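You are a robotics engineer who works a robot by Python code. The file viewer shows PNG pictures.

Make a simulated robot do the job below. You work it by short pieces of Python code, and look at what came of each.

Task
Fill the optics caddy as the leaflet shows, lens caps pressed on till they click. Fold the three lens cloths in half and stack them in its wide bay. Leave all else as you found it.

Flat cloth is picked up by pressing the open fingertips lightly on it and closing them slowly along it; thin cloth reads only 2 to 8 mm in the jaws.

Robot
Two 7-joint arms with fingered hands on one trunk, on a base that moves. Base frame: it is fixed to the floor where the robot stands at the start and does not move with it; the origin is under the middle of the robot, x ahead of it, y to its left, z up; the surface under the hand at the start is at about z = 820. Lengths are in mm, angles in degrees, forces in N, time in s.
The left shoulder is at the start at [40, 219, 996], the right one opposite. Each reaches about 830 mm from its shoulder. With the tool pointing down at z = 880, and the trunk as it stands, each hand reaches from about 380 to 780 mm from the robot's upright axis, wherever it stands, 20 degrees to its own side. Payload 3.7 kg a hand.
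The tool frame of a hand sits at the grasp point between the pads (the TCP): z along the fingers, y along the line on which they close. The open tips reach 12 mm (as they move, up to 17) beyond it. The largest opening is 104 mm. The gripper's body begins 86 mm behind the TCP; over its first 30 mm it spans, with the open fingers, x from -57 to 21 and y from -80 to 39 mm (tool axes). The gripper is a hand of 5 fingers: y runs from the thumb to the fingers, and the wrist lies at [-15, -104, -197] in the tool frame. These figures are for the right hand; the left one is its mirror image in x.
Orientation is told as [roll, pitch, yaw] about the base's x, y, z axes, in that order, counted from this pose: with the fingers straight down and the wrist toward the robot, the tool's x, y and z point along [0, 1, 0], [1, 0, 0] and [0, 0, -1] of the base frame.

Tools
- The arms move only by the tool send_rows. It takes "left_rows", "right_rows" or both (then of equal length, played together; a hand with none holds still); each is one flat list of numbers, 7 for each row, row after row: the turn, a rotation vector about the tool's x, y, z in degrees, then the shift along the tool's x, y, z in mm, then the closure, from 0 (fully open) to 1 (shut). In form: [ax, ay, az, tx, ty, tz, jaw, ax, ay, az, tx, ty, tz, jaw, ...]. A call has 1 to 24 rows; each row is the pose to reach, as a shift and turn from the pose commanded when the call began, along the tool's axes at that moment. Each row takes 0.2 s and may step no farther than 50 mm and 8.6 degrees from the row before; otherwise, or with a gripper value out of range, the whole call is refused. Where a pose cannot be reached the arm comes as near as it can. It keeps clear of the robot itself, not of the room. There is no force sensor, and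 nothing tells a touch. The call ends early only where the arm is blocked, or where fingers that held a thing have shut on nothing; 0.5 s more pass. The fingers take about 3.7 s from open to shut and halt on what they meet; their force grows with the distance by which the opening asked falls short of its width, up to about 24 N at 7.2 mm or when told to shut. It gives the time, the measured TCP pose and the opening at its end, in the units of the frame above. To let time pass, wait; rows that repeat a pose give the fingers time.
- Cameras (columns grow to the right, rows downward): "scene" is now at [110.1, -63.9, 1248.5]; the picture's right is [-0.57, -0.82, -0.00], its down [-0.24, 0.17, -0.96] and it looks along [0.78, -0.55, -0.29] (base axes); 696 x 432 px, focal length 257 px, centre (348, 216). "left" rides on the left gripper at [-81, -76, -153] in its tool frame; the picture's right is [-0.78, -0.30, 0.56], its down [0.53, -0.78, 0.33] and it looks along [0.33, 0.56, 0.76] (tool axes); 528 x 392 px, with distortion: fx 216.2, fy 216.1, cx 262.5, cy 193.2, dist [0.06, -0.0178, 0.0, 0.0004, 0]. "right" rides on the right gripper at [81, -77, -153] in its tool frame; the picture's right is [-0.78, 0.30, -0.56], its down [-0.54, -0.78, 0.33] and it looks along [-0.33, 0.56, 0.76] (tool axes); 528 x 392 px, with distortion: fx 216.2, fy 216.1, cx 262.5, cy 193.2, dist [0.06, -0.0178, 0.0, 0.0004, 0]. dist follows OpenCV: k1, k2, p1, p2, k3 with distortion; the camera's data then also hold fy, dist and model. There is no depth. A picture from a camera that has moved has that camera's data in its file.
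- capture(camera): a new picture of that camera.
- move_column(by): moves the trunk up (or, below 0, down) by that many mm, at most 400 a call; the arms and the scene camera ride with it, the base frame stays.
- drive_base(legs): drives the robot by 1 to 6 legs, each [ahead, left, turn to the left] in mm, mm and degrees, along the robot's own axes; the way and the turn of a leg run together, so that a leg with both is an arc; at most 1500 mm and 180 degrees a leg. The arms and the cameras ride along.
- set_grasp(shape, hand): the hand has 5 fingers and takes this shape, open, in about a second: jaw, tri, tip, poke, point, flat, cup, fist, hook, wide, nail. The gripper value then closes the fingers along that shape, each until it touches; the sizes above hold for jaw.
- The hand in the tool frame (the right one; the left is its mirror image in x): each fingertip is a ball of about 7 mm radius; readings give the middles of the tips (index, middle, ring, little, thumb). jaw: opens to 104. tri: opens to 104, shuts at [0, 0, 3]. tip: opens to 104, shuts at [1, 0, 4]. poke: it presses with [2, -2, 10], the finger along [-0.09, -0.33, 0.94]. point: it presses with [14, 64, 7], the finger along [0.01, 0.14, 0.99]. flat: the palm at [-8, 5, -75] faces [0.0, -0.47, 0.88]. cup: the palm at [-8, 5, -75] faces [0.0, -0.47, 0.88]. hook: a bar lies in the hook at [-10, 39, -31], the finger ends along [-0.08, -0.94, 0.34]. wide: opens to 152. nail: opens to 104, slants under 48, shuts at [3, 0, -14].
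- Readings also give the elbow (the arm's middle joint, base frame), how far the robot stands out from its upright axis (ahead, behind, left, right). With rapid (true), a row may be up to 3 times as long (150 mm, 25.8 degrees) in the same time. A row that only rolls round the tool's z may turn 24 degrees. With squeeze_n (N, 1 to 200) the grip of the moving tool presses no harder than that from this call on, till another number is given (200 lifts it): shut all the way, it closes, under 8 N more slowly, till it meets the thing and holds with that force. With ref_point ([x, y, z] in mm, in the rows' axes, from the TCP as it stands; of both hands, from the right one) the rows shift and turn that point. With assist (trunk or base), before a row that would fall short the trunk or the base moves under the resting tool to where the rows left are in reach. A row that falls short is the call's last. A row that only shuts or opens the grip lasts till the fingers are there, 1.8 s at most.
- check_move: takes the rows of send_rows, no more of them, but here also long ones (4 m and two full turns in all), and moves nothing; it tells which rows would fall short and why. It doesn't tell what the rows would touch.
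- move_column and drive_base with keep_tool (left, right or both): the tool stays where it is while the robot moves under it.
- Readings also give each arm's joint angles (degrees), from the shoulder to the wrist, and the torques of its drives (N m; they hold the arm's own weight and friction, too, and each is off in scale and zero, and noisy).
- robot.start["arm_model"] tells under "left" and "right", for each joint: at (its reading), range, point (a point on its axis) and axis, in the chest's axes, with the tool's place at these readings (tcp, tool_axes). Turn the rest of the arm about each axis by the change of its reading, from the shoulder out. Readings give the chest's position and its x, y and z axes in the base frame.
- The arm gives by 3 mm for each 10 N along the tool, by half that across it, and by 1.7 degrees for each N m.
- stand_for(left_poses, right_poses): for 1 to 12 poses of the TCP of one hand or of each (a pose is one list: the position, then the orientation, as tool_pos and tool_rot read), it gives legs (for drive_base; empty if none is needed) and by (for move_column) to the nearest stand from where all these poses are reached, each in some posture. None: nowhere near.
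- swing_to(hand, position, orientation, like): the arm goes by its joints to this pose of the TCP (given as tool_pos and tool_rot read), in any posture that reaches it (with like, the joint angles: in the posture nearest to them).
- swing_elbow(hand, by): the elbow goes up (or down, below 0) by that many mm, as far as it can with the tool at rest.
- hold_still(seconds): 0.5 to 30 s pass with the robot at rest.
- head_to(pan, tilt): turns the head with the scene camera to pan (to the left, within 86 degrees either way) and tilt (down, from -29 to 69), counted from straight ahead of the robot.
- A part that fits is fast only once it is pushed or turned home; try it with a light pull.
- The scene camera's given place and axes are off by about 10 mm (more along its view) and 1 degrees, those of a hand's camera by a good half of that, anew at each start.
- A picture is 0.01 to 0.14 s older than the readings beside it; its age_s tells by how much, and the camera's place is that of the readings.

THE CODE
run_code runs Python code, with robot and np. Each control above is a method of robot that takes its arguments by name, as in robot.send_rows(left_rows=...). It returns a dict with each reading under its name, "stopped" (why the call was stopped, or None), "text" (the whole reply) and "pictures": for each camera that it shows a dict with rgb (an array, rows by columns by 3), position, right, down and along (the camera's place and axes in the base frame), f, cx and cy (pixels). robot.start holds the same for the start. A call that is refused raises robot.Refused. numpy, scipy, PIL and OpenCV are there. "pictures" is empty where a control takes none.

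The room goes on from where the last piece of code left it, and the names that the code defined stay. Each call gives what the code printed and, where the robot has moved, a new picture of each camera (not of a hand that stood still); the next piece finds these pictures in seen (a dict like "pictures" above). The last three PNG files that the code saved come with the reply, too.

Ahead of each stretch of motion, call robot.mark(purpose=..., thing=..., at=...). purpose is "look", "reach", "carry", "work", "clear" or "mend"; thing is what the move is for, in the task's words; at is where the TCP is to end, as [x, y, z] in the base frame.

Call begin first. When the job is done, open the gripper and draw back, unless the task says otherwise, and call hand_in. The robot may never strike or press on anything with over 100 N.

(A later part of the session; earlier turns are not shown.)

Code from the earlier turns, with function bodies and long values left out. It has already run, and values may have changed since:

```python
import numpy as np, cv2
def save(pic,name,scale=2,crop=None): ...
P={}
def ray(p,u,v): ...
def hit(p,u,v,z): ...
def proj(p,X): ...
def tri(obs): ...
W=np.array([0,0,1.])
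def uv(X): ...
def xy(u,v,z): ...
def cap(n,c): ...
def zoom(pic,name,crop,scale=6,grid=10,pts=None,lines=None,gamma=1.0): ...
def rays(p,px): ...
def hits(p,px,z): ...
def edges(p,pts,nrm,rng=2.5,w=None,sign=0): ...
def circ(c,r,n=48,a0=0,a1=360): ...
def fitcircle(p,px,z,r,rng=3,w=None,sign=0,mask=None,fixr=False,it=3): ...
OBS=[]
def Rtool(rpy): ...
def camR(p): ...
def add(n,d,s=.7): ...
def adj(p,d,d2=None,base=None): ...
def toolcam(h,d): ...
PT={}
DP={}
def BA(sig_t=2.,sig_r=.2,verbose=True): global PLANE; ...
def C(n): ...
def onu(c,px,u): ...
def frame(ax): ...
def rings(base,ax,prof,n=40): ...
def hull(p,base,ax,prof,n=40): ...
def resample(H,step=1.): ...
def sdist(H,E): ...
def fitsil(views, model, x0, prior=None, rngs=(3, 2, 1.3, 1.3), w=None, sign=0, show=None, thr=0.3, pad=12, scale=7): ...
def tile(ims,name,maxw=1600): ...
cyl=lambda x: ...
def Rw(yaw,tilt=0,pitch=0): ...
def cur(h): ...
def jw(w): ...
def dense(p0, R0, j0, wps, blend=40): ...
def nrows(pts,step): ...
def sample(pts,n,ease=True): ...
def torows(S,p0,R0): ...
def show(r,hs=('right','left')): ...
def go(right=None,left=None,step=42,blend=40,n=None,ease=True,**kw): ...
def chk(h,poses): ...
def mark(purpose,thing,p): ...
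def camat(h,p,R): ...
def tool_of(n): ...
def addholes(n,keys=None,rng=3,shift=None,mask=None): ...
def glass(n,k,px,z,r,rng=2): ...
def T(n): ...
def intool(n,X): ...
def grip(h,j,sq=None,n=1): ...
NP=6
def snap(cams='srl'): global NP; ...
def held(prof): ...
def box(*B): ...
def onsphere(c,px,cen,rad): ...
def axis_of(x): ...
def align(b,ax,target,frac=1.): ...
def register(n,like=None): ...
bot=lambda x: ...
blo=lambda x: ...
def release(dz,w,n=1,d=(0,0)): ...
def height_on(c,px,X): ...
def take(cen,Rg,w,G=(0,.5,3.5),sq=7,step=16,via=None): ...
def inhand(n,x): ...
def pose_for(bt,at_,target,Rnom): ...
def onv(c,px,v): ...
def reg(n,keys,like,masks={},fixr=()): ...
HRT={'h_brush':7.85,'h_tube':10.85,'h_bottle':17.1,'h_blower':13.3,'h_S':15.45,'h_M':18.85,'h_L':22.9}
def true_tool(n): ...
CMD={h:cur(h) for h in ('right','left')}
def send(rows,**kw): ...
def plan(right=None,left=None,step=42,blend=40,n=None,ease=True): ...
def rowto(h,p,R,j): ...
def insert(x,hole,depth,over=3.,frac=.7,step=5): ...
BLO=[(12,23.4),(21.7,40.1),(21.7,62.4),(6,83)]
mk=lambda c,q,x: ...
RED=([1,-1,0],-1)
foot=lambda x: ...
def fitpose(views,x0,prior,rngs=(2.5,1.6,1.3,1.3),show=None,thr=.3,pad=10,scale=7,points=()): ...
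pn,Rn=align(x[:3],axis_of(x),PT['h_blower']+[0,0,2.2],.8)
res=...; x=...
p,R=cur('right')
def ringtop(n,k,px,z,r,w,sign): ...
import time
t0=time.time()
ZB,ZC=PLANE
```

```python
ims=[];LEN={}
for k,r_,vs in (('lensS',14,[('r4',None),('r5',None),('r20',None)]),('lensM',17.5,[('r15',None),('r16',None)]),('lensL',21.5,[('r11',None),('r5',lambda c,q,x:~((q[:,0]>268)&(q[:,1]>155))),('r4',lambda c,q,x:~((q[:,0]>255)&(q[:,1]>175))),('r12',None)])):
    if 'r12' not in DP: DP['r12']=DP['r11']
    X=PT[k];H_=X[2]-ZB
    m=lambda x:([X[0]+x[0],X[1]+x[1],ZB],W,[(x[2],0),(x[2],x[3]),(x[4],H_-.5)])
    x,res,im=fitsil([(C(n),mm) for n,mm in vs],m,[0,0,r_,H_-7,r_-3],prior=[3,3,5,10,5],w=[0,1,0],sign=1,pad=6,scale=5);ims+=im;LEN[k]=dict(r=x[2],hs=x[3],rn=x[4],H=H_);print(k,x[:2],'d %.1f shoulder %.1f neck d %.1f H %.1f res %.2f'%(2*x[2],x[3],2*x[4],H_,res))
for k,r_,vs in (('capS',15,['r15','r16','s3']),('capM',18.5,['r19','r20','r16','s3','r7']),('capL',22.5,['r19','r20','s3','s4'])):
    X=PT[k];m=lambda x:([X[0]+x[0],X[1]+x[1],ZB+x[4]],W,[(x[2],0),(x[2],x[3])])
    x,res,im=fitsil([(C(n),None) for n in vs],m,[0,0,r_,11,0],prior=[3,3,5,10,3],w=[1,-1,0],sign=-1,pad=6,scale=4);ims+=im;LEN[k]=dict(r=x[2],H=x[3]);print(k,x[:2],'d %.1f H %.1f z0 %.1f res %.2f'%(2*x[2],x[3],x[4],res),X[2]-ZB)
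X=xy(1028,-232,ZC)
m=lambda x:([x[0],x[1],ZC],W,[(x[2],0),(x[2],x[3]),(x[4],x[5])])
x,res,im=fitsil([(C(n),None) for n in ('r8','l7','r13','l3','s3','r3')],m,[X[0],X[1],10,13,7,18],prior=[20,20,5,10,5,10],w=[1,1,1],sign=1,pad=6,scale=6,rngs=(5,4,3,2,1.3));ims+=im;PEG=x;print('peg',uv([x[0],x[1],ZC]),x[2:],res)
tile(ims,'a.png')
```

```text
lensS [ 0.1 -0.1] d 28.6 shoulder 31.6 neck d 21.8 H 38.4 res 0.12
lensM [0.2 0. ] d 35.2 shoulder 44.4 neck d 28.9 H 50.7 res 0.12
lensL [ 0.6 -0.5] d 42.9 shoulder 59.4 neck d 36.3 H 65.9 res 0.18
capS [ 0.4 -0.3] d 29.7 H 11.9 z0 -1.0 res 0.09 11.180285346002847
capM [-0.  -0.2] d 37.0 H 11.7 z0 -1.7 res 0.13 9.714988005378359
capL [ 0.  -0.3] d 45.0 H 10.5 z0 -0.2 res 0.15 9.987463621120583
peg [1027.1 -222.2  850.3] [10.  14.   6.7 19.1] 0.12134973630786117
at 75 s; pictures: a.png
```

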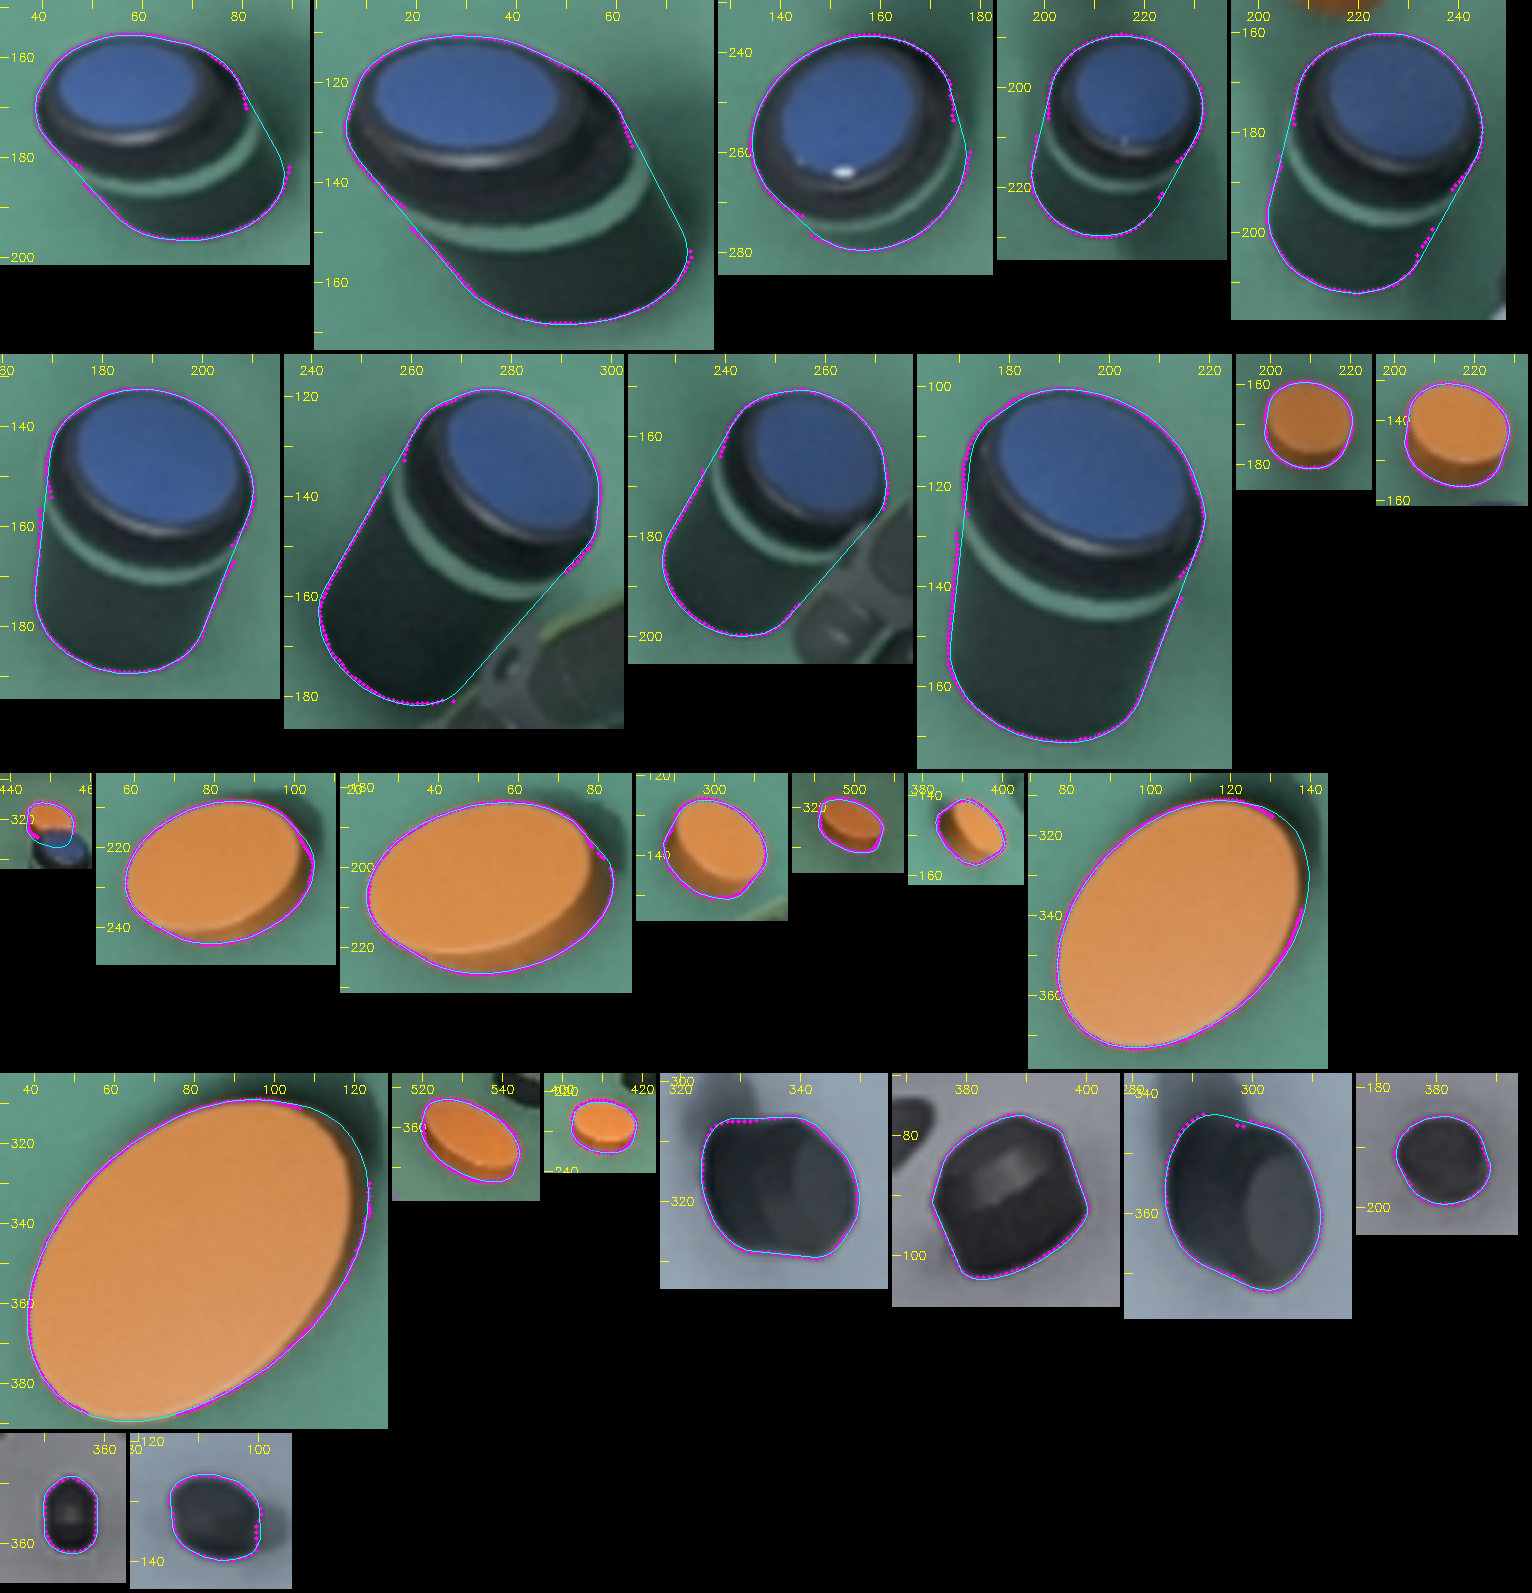

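```python
r=release(.5,58)
p,R=CMD['right'];t=PT['lensS'];Rg=Rw(-52,0);xh=R[:,0]*[1,1,0]
pre=np.array([t[0],t[1],895]);mark('reach','small lens',np.array([t[0],t[1],ZB+31]))
wps=[(p+[0,0,10]-10*xh,None,None),(p+[0,0,36]-62*xh,None,None),(xy(1010,-560,930),Rg,jw(50)),(pre+xy(0,12,16),None,None),(pre,None,None)]
r=go(right=wps,blend=20,step=38)
snap();zoom(P['r24'],'a.png',(150,150,330,310),6);zoom(P['l24'],'b.png',(260,0,400,140),7)
```

```text
t 76.8 stopped None
 right uv [1142.2 -370.5  885.9] rot [19.7, -1.5, -53.3] w 58.7 elbow [ 782.2 -489.2 1076.1] q [85.4, 35.0, -88.3, 76.2, 44.2, -81.4, 113.2] chestz 1097
["right joints allow a turn about the tool's z of: [60.0, -70.0]"]
  right meas-cmd [0.4 0.2 0.2] [0.0, -0.0, -0.0]
t 80.5 stopped None
 right uv [ 985.2 -687.3  894.6] rot [-0.1, 0.0, -43.8] w 50.8 elbow [ 614.6 -623.8 1094.2] q [88.3, 74.6, -88.3, 81.1, 56.7, -71.6, 63.9] chestz 1096
["right joints allow a turn about the tool's z of: [80.0, -90.0]"]
  right meas-cmd [-0.9  0.1 -0.4] [-0.07, 0.07, -0.3]
pictures 24
at 81 s; pictures: scene, right, a.png, b.png
```

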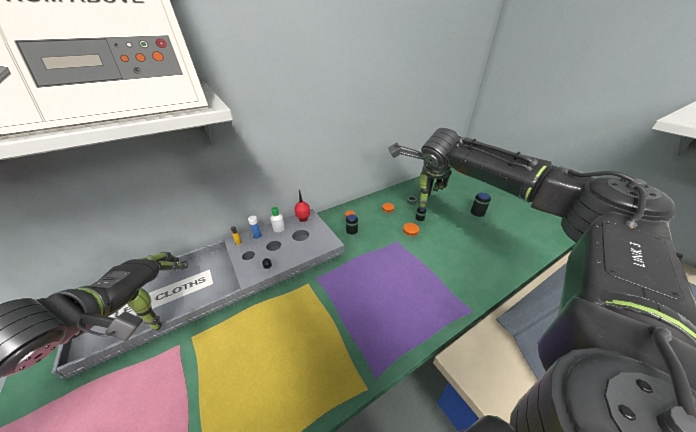

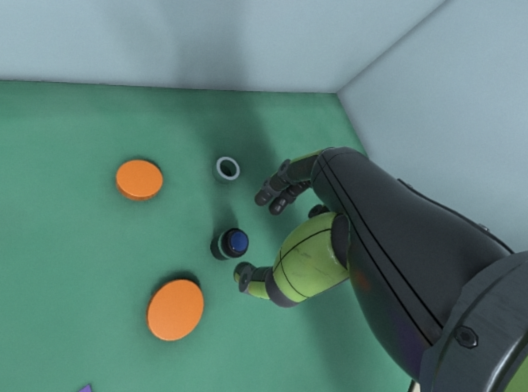

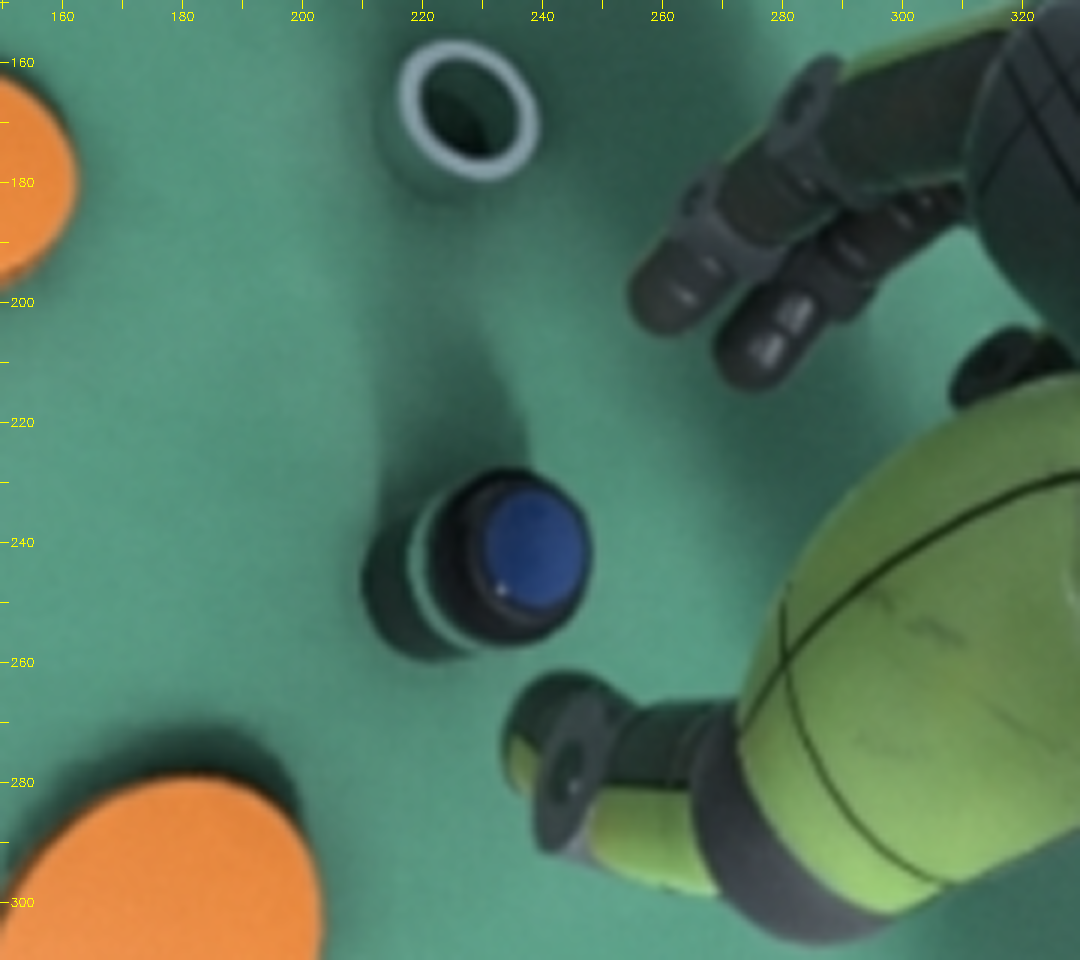

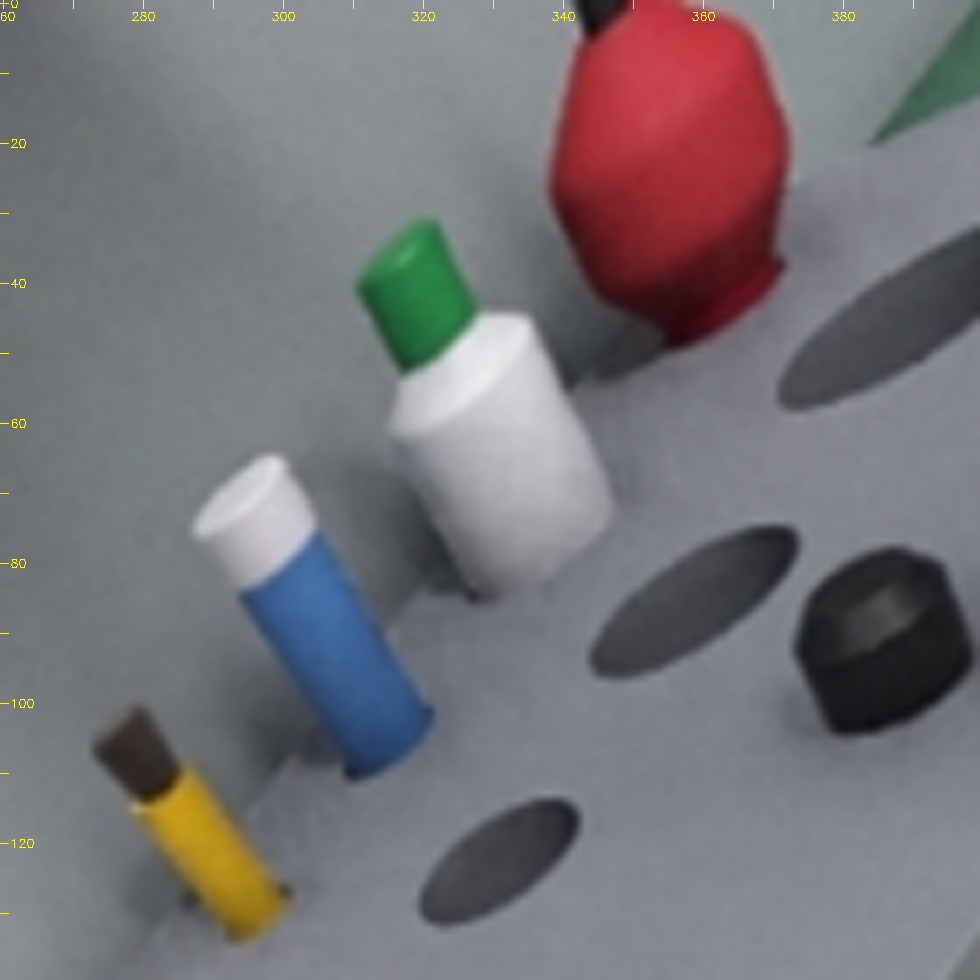

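```python
GR={'lensS':9.1,'lensM':12.7,'lensL':17.}
def LPROF(k): L=LEN[k];return [(L['r'],0),(L['r'],L['hs']),(L['rn'],L['H']-.5)]
def findglass(c,px,z,k,mask=None): return fitcircle(c,px,z,GR[k],rng=3,w=[-.5,-.5,1],sign=-1,mask=mask)
f=findglass(T('r24'),(238.8,241),PT['lensS'][2]+.5,'lensS');print(uv(f['c']),f['r'],f['res']);ls=f['c']
r=take([ls[0],ls[1],ZB+.3+27],Rg,42,G=(0,0,3.5),sq=7)
snap('rs');tile([zoom(P['r25'],None,(200,190,310,290),7,gamma=.7),zoom(P['s25'],None,(390,180,460,240),8)],'b.png')
```

```text
[ 985.9 -686.7  858.5] 9.030224920728763 0.07840963012344648
t 83.3 stopped None
 right uv [ 985.2 -686.4  849.9] rot [-0.1, 0.0, -43.8] w 23.4 elbow [ 616.7 -622.9 1088.1] q [86.3, 74.1, -93.9, 80.5, 55.7, -65.3, 68.4] chestz 1096
["right joints allow a turn about the tool's z of: [80.0, -90.0]"]
  right meas-cmd [-0.7  0.3 -0.6] [-0.07, 0.07, -0.3]
aim [ 985.9 -686.7  850.5] [[9.4, 16.9, 4.3], [-8.9, 16.1, 4.7], [-24.6, -7.0, -59.6], [-35.8, -7.8, -66.4], [0.4, -21.1, 2.6]]
pictures 25
at 83 s; pictures: scene, right, b.png
```

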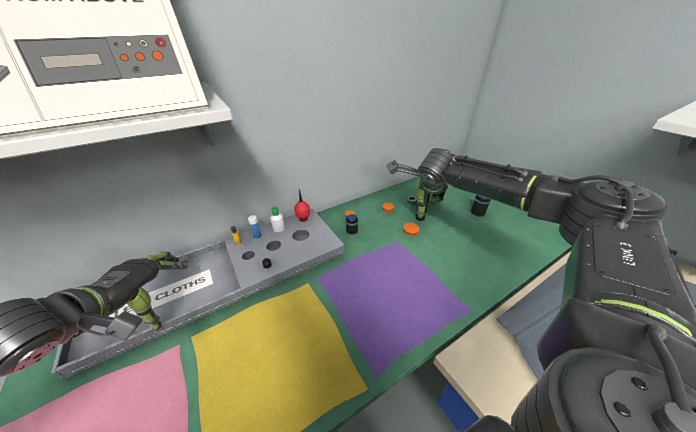

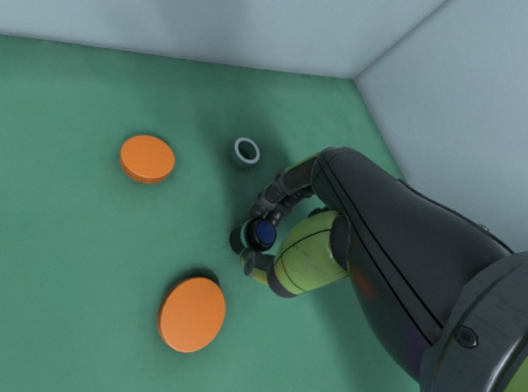

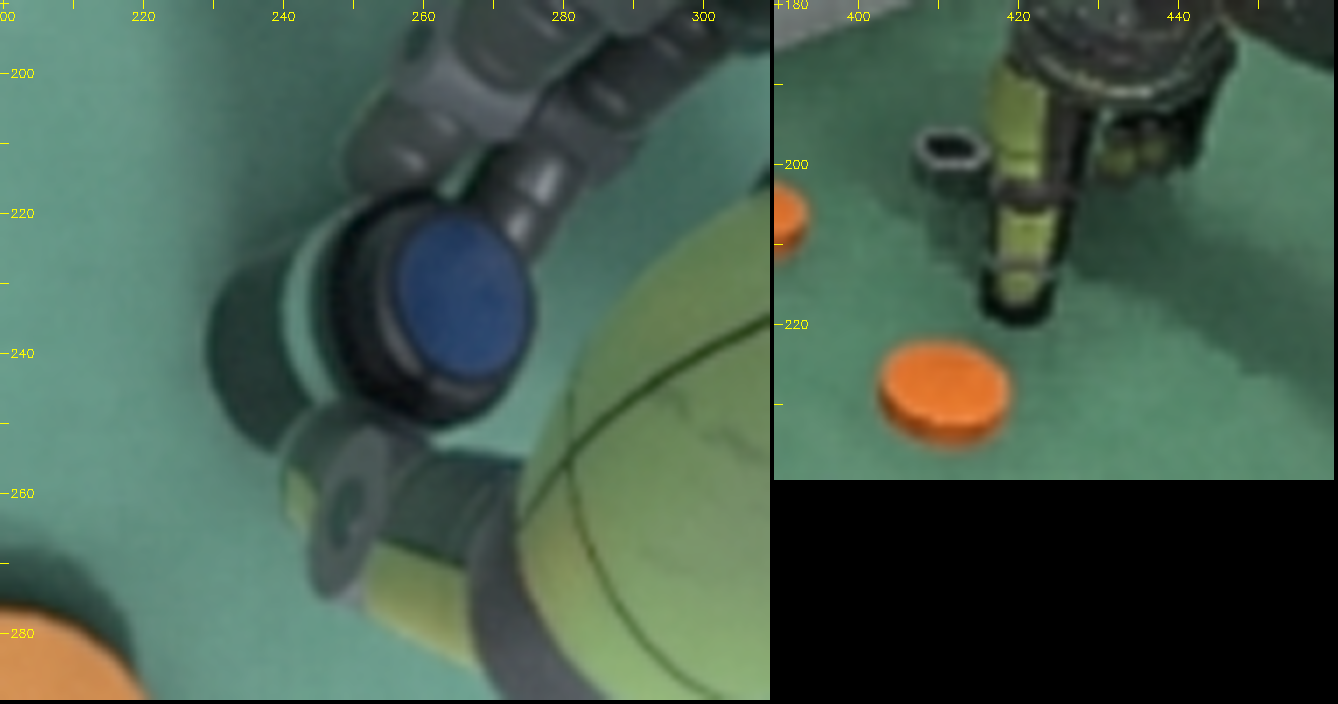

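```python
f=findglass(T('r25'),(265.7,231.7),PT['lensS'][2]+.5,'lensS');print(uv(f['c']),f['r'],f['res'])
x=np.r_[f['c'][:2],ZB+.5,0,0];bt,at_=inhand('r25',x);print(bt,at_*57.3)
pn,Rn=pose_for(bt,at_,PT['h_S']+[0,-.5,5],Rw(-58,0));print(uv(pn))
p,R=CMD['right']
wps=[(p+[0,0,55],None,None),(xy(1000,-520,922),None,None),(xy(1055,-290,918),Rn,None),(pn+xy(-4,-14,16),Rn,None),(pn,Rn,None)]
chk('right',[(w[0],Rn) for w in wps[1:]]+[(pn-[0,0,24],Rn)])
mark('carry','small lens',pn-[0,0,22])
r=go(right=wps,blend=30,step=40);print(r['right_fingertips'])
snap();tile([zoom(P['r26'],None,(200,170,340,320),6,gamma=.7),zoom(P['l26'],None,(280,60,380,150),8,gamma=.7),zoom(P['s26'],None,(215,210,295,280),8,gamma=.7)],'b.png')
```

```text
[ 985.6 -686.6  858.5] 8.902178734583037 0.10013110687799376
[-0.2 -0.2 29.7] [ -0.1  -0.  -57.3]
[1085.8 -193.4  885. ]
every row is in reach
right fingertips at the last pose, as now bent (base frame): [[1119.0, -38.0, 858.0], [1105.0, -50.0, 858.0], [1077.0, -42.0, 922.0], [1068.0, -48.0, 928.0], [1087.0, -15.0, 860.0]]
t 87.9 stopped None
 right uv [1085.9 -193.8  885.2] rot [0.0, -0.1, -49.3] w 23.1 elbow [ 829.5 -342.2 1092.9] q [89.5, 6.9, -91.7, 62.1, 55.6, -102.0, 109.7] chestz 1096
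["right joints allow a turn about the tool's z of: [30.0, -160.0]"]
  right meas-cmd [ 0.1 -0.4  0.2] [-0.01, -0.17, 0.2]
[[8.2, 17.5, 3.6], [-8.9, 16.1, 4.7], [-25.4, -4.9, -64.9], [-37.2, -5.7, -71.4], [0.4, -21.1, 2.6]]
pictures 26
at 88 s; pictures: scene, right, b.png
```

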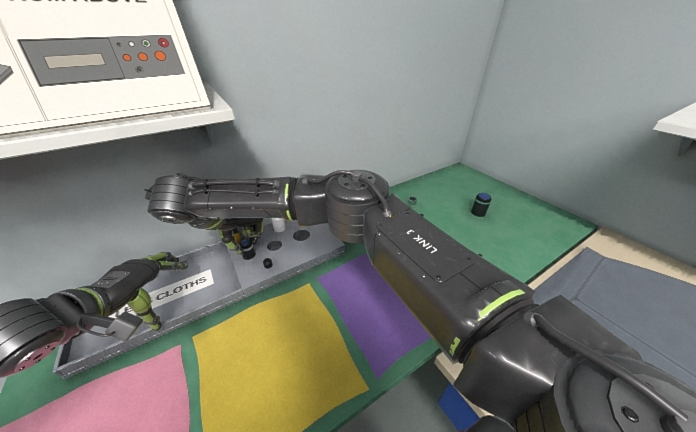

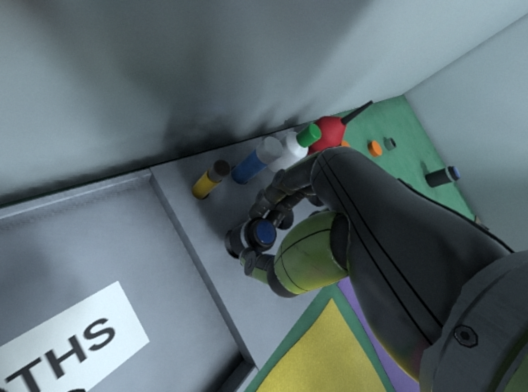

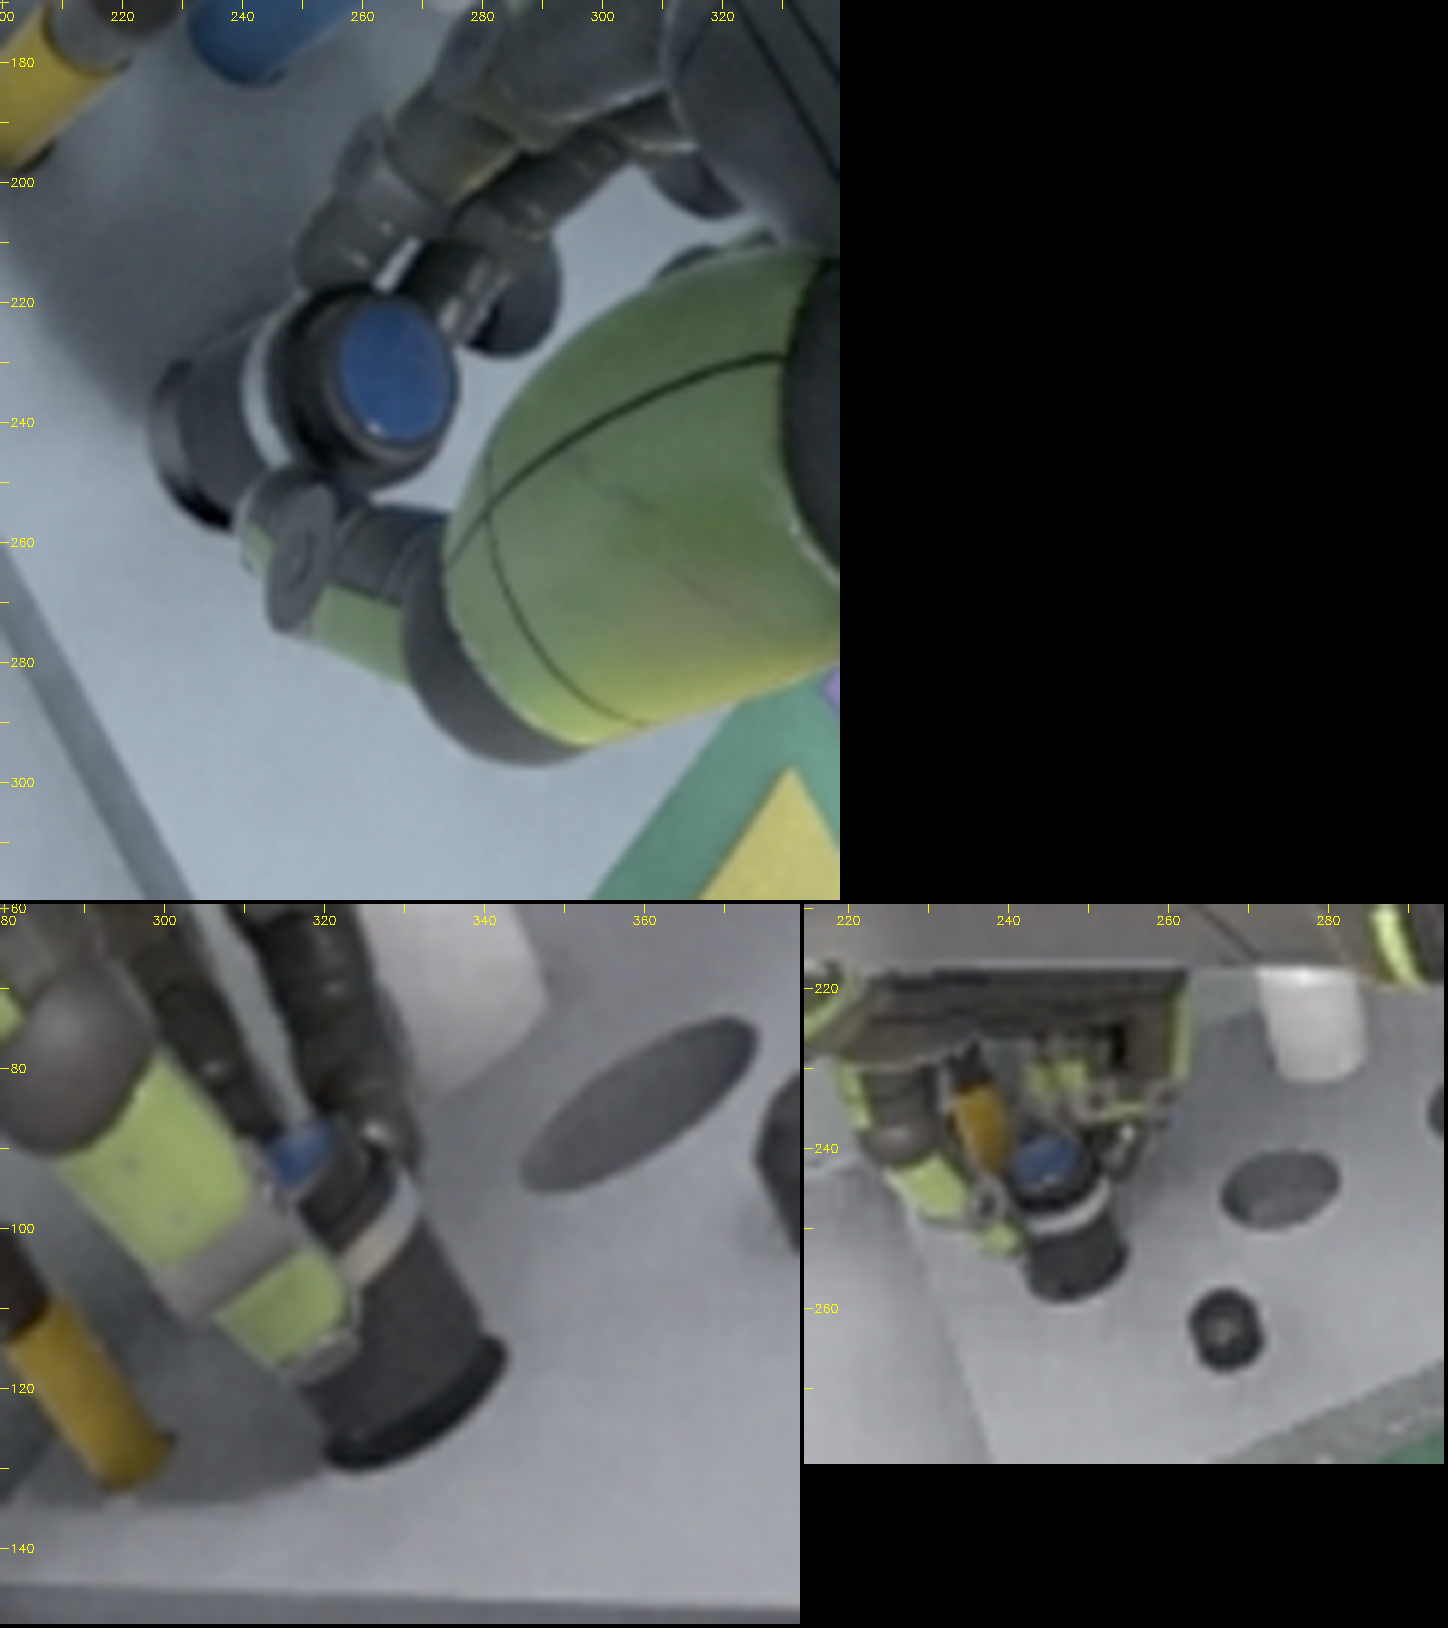

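```python
def corner(n,px,win=4):
    g=cv2.cvtColor(P[n]['rgb'],cv2.COLOR_RGB2GRAY).astype(np.float32)
    return cv2.cornerSubPix(g,np.array([[px]],np.float32),(win,win),(-1,-1),(3,40,.01))[0,0]
DP['r26']=DP['r8'];c=C('r26')
for k in ('lab1','lab2'):
    q=corner('r26',proj(c,PT[k]));print(k,q,q-proj(c,PT[k]));OBS.append(('r26',k,q,.5))
add('r26',dict(c_yFR=(331.7,296.7)),.7)
reg('r26',['h_S','h_M'],'r8',{'h_S':lambda q:(q[:,1]>241)&(q[:,0]<237),'h_M':lambda q:(q[:,0]>282)&(q[:,1]>214)})
reg('l26',['h_M','h_L','h_S'],'l7',{'h_S':lambda q:(q[:,1]-113)>(343-q[:,0])*.72})
def lenspose(n,k,bt,at_):
    p,R=true_tool(n);c=C(n);top=p+R@(bt+at_*LEN[k]['H']);f=findglass(c,proj(c,top),top[2],k)
    print('glass shift',uv(f['c']-top),'r',round(f['r'],2));a=R@at_
    return np.r_[p+R@bt,np.degrees(uv(a)[:2])]
x=lenspose('r26','lensS',bt,at_);print('by in-hand',uv(x[:3]-PT['h_S']),x[3:])
tile([zoom(C(n),None,(*(proj(C(n),x[:3])-[25,40]),*(proj(C(n),x[:3])+[45,22])),10,gamma=.55,lines=[hull(C(n),x[:3],axis_of(x),LPROF('lensS')),proj(C(n),circ(PT['h_S'],HRT['h_S']))]) for n in ('r26','l26')],'a.png')
```

```text
lab1 [117.5 280.3] [0.3 0.6]
lab2 [149.3 340.9] [-0.2  0.2]
reg r26 [-0.01, -0.0, -0.0, -0.17, -0.1, 1.0] rms 0.19
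['h_S d30.9 res0.08 n11', 'h_M d37.7 res0.05 n13']
reg r26 [-0.01, -0.0, 0.01, -0.15, -0.12, 1.03] rms 0.19
reg l26 [0.04, 0.03, 0.0, -0.39, 0.95, -0.41] rms 0.06
['h_M d37.5 res0.20 n48', 'h_L d45.6 res0.21 n48', 'h_S d30.9 res0.08 n24']
reg l26 [0.04, 0.03, 0.0, -0.38, 0.95, -0.41] rms 0.06
glass shift [0.3 0.2 0. ] r 8.89
by in-hand [ 0.4 -1.1  6.1] [-0.1  0. ]
at 88 s; pictures: a.png
```

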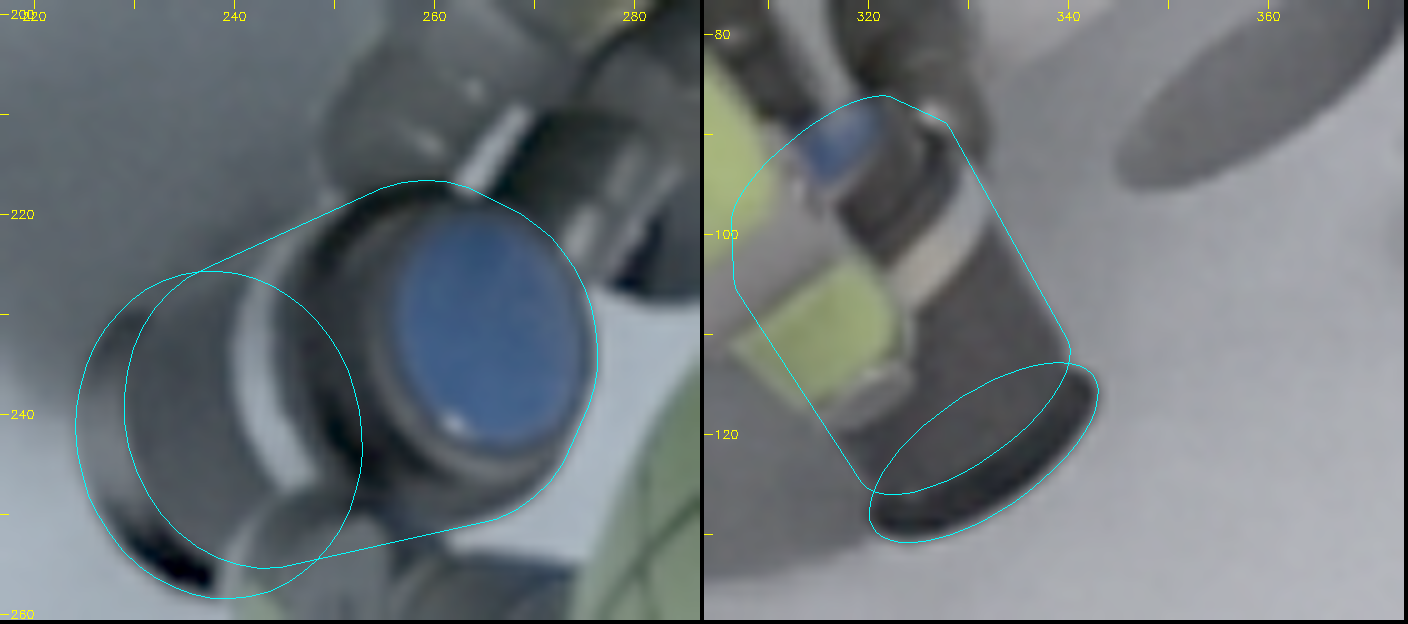

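```python
x[:3]+=xy(.2,.2,0)
r=insert(x,PT['h_S'],16,over=3);print(r['right_fingertips'])
snap('rl');tile([zoom(P['r27'],None,(200,170,340,320),5,gamma=.7),zoom(P['l27'],None,(280,60,380,150),8,gamma=.7)],'b.png')
```

```text
aim [1085.4 -192.9  863.1]
t 89.8 stopped None
 right uv [1084.8 -192.7  863.3] rot [-0.1, -0.1, -49.3] w 23.1 elbow [ 829.8 -340.4 1081.1] q [87.3, 6.6, -92.2, 61.9, 54.2, -100.6, 110.7] chestz 1096
["right joints allow a turn about the tool's z of: [30.0, -160.0]"]
  right meas-cmd [-0.5  0.2  0.2] [-0.07, -0.01, -0.0]
[[8.2, 17.5, 3.6], [-8.9, 16.1, 4.7], [-25.4, -4.9, -64.9], [-37.2, -5.7, -71.4], [0.4, -21.1, 2.6]]
pictures 27
at 90 s; pictures: scene, right, b.png
```

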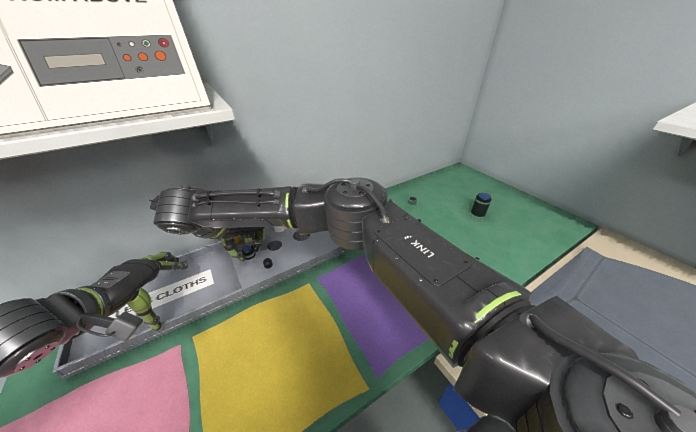

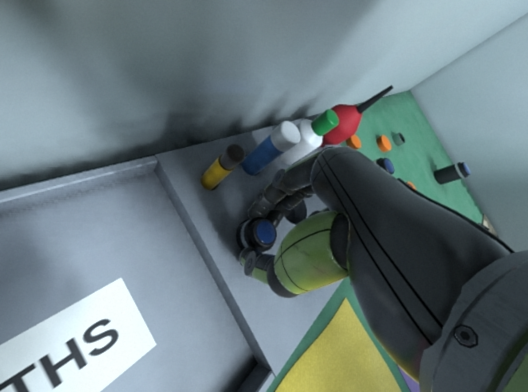

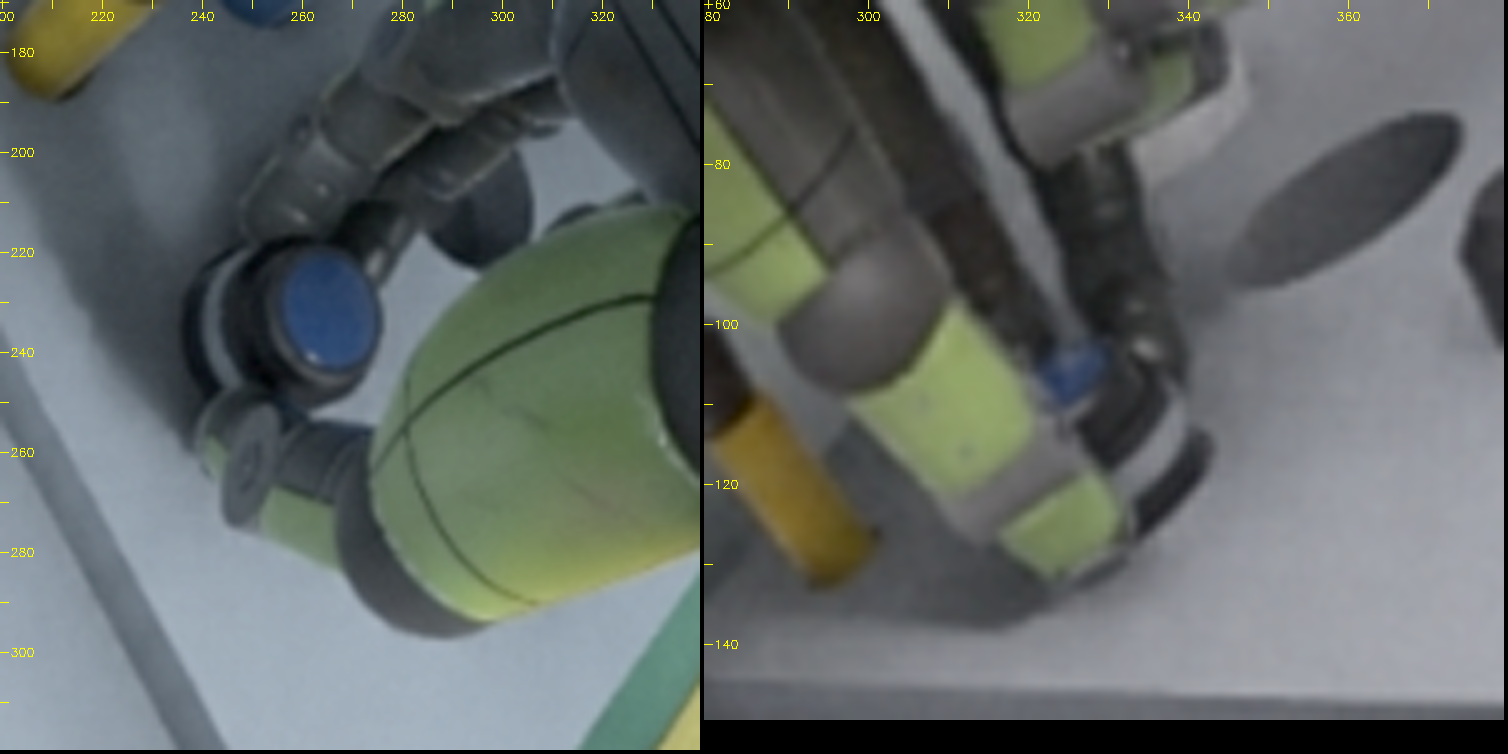

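```python
r=release(0,40)
p,R=CMD['right'];t=PT['lensM'];Rg=Rw(-56,0)
pre=np.array([t[0],t[1],900]);mark('reach','middle lens',np.array([t[0],t[1],ZB+40]))
wps=[(p+[0,0,36],None,None),(xy(1050,-270,910),Rg,jw(50)),(xy(1048,-440,912),None,jw(56)),(pre,None,None)]
r=go(right=wps,blend=22,step=38)
snap();zoom(P['r28'],'a.png',(150,150,330,310),5);zoom(P['l28'],'b.png',(280,60,400,150),9)
```

```text
t 91.3 stopped None
 right uv [1084.8 -193.4  864.2] rot [0.0, -0.1, -49.3] w 39.3 elbow [ 829.4 -341.4 1081.1] q [87.3, 6.8, -92.2, 62.0, 54.3, -100.7, 110.7] chestz 1096
["right joints allow a turn about the tool's z of: [30.0, -160.0]"]
  right meas-cmd [-0.4 -0.5  1. ] [0.02, -0.09, 0.0]
t 94.6 stopped None
 right uv [1052.6 -477.1  900.1] rot [-0.1, 0.1, -47.8] w 54.1 elbow [ 731.3 -553.2 1098. ] q [90.5, 50.0, -90.2, 86.1, 53.3, -91.4, 91.6] chestz 1096
["right joints allow a turn about the tool's z of: [80.0, -140.0]"]
  right meas-cmd [-0.4  1.2  0.1] [0.01, 0.14, -0.3]
pictures 28
at 95 s; pictures: scene, right, a.png, b.png
```

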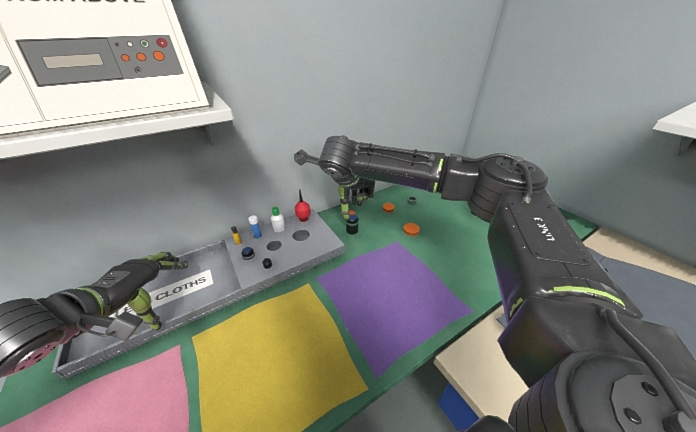

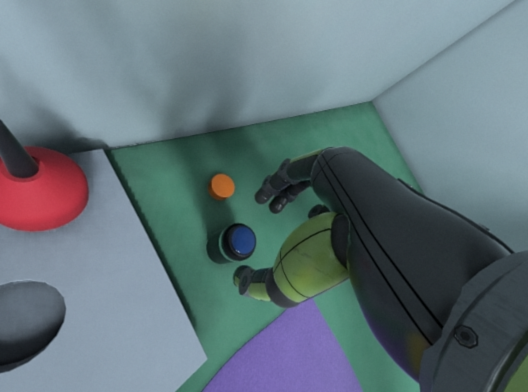

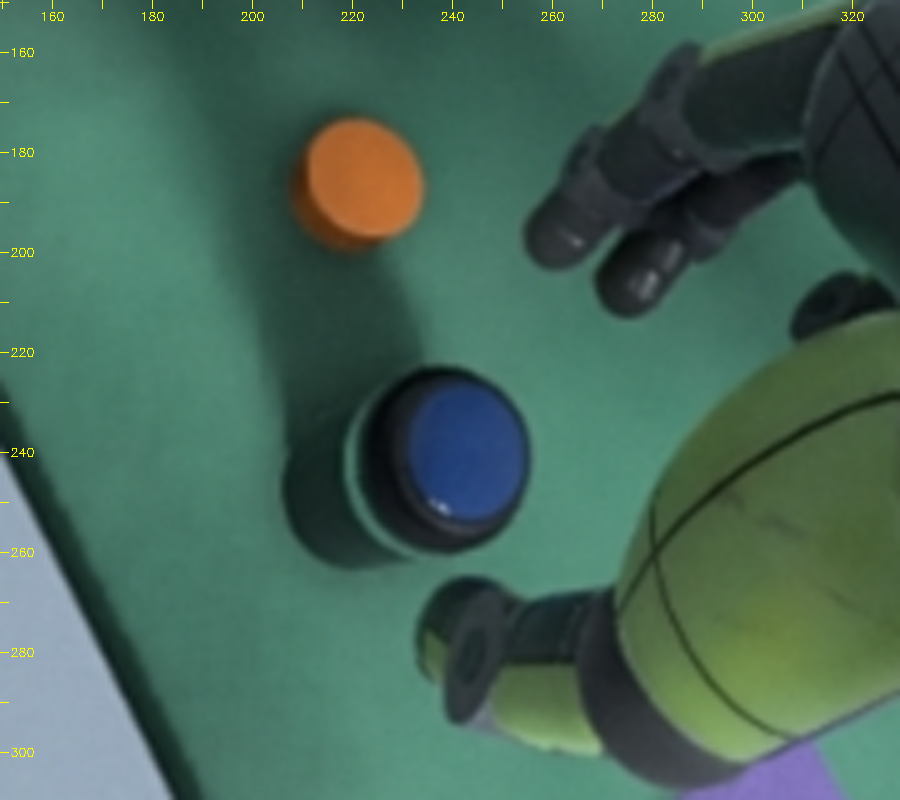

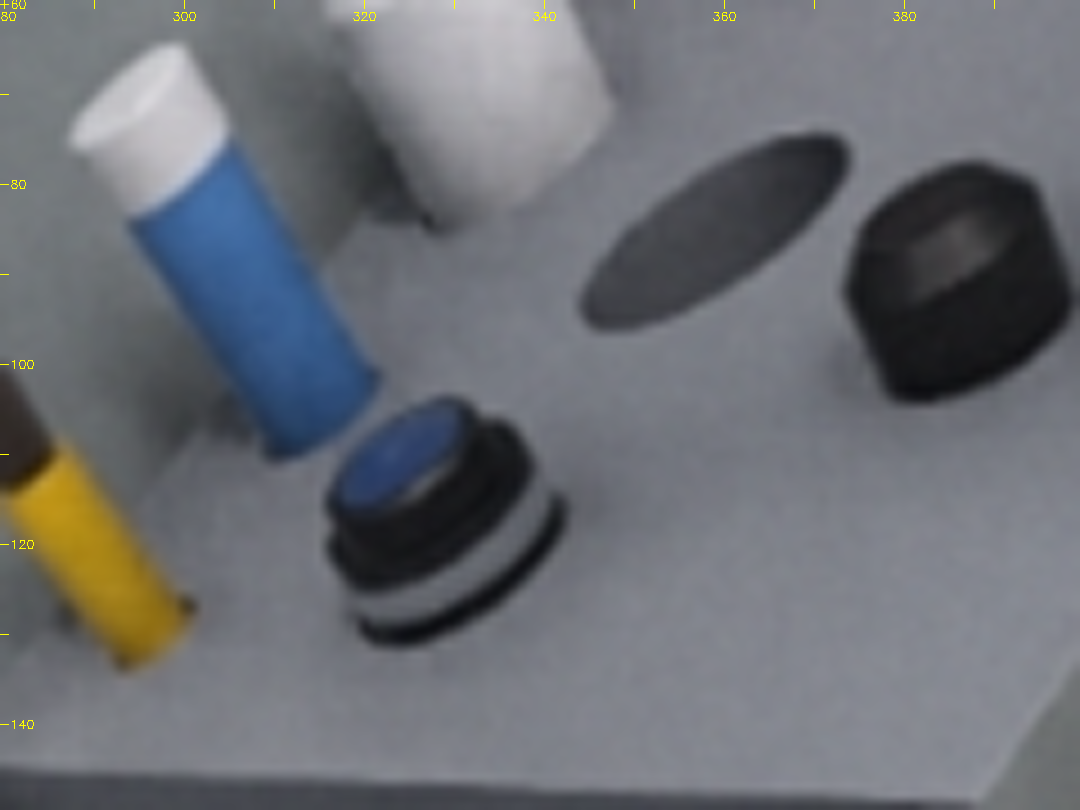

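```python
f=findglass(T('r28'),(242.7,239.5),PT['lensM'][2],'lensM');print(uv(f['c']),f['r'],f['res']);ls=f['c']
assert np.linalg.norm(ls-PT['lensM'])<3
r=take([ls[0],ls[1],ZB+36],Rg,48,G=(0,0,3.5),sq=7)
snap('r');n='r%d'%NP
f=findglass(T(n),proj(T(n),ls),PT['lensM'][2],'lensM');print(uv(f['c']),f['r'],f['res'])
assert 24<r['right_width']<36 and np.linalg.norm(f['c']-ls)<2.5
x=np.r_[f['c'][:2],ZB,0,0];bt,at_=inhand(n,x);print(bt,at_*57.3)
pn,Rn=pose_for(bt,at_,PT['h_M']+[0,0,5],Rw(-60,0));print(uv(pn))
p,R=CMD['right']
wps=[(p+[0,0,48],None,None),(xy(1060,-360,910),Rn,None),(pn+xy(-4,-14,12),Rn,None),(pn,Rn,None)]
mark('carry','middle lens',pn-[0,0,23])
r=go(right=wps,blend=26,step=34);print(r['right_fingertips'])
snap();tile([zoom(P['r30'],None,(200,170,340,320),6,gamma=.7),zoom(P['l30'],None,(300,30,400,140),8,gamma=.7)],'b.png')
```

```text
[1052.8 -477.9  870.4] 12.488222674400713 0.04472366121157911
t 97.3 stopped None
 right uv [1053.2 -477.3  858.5] rot [-0.1, 0.2, -47.3] w 30.4 elbow [ 731.2 -553.2 1085.1] q [87.2, 49.8, -92.9, 85.6, 51.6, -86.8, 94.3] chestz 1096
["right joints allow a turn about the tool's z of: [80.0, -140.0]"]
  right meas-cmd [ 0.4  0.6 -0.7] [0.08, 0.21, 0.2]
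aim [1052.8 -477.9  859.2] [[8.4, 19.0, 5.0], [-9.5, 21.3, 4.7], [-25.5, -6.8, -59.0], [-36.3, -8.5, -65.0], [0.1, -24.9, 2.3]]
pictures 29
[1052.  -477.5  870.4] 12.568423989486341 0.11863678014317092
[-1.4 -1.1 39. ] [ -0.1  -0.2 -57.3]
[1086.6 -258.3  894.4]
t 100.7 stopped None
 right uv [1086.7 -258.7  894.5] rot [0.0, 0.2, -51.4] w 28.4 elbow [ 822.6 -394.9 1096.1] q [90.1, 16.5, -90.5, 68.7, 55.5, -102.4, 108.0] chestz 1095
["right joints allow a turn about the tool's z of: [40.0, -160.0]"]
  right meas-cmd [ 0.1 -0.4  0.1] [0.08, -0.08, 0.1]
[[9.5, 19.5, 3.8], [-7.8, 21.0, 3.9], [-24.6, -4.8, -64.9], [-37.2, -5.7, -69.9], [-0.6, -23.8, 3.2]]
pictures 30
at 101 s; pictures: scene, right, b.png
```

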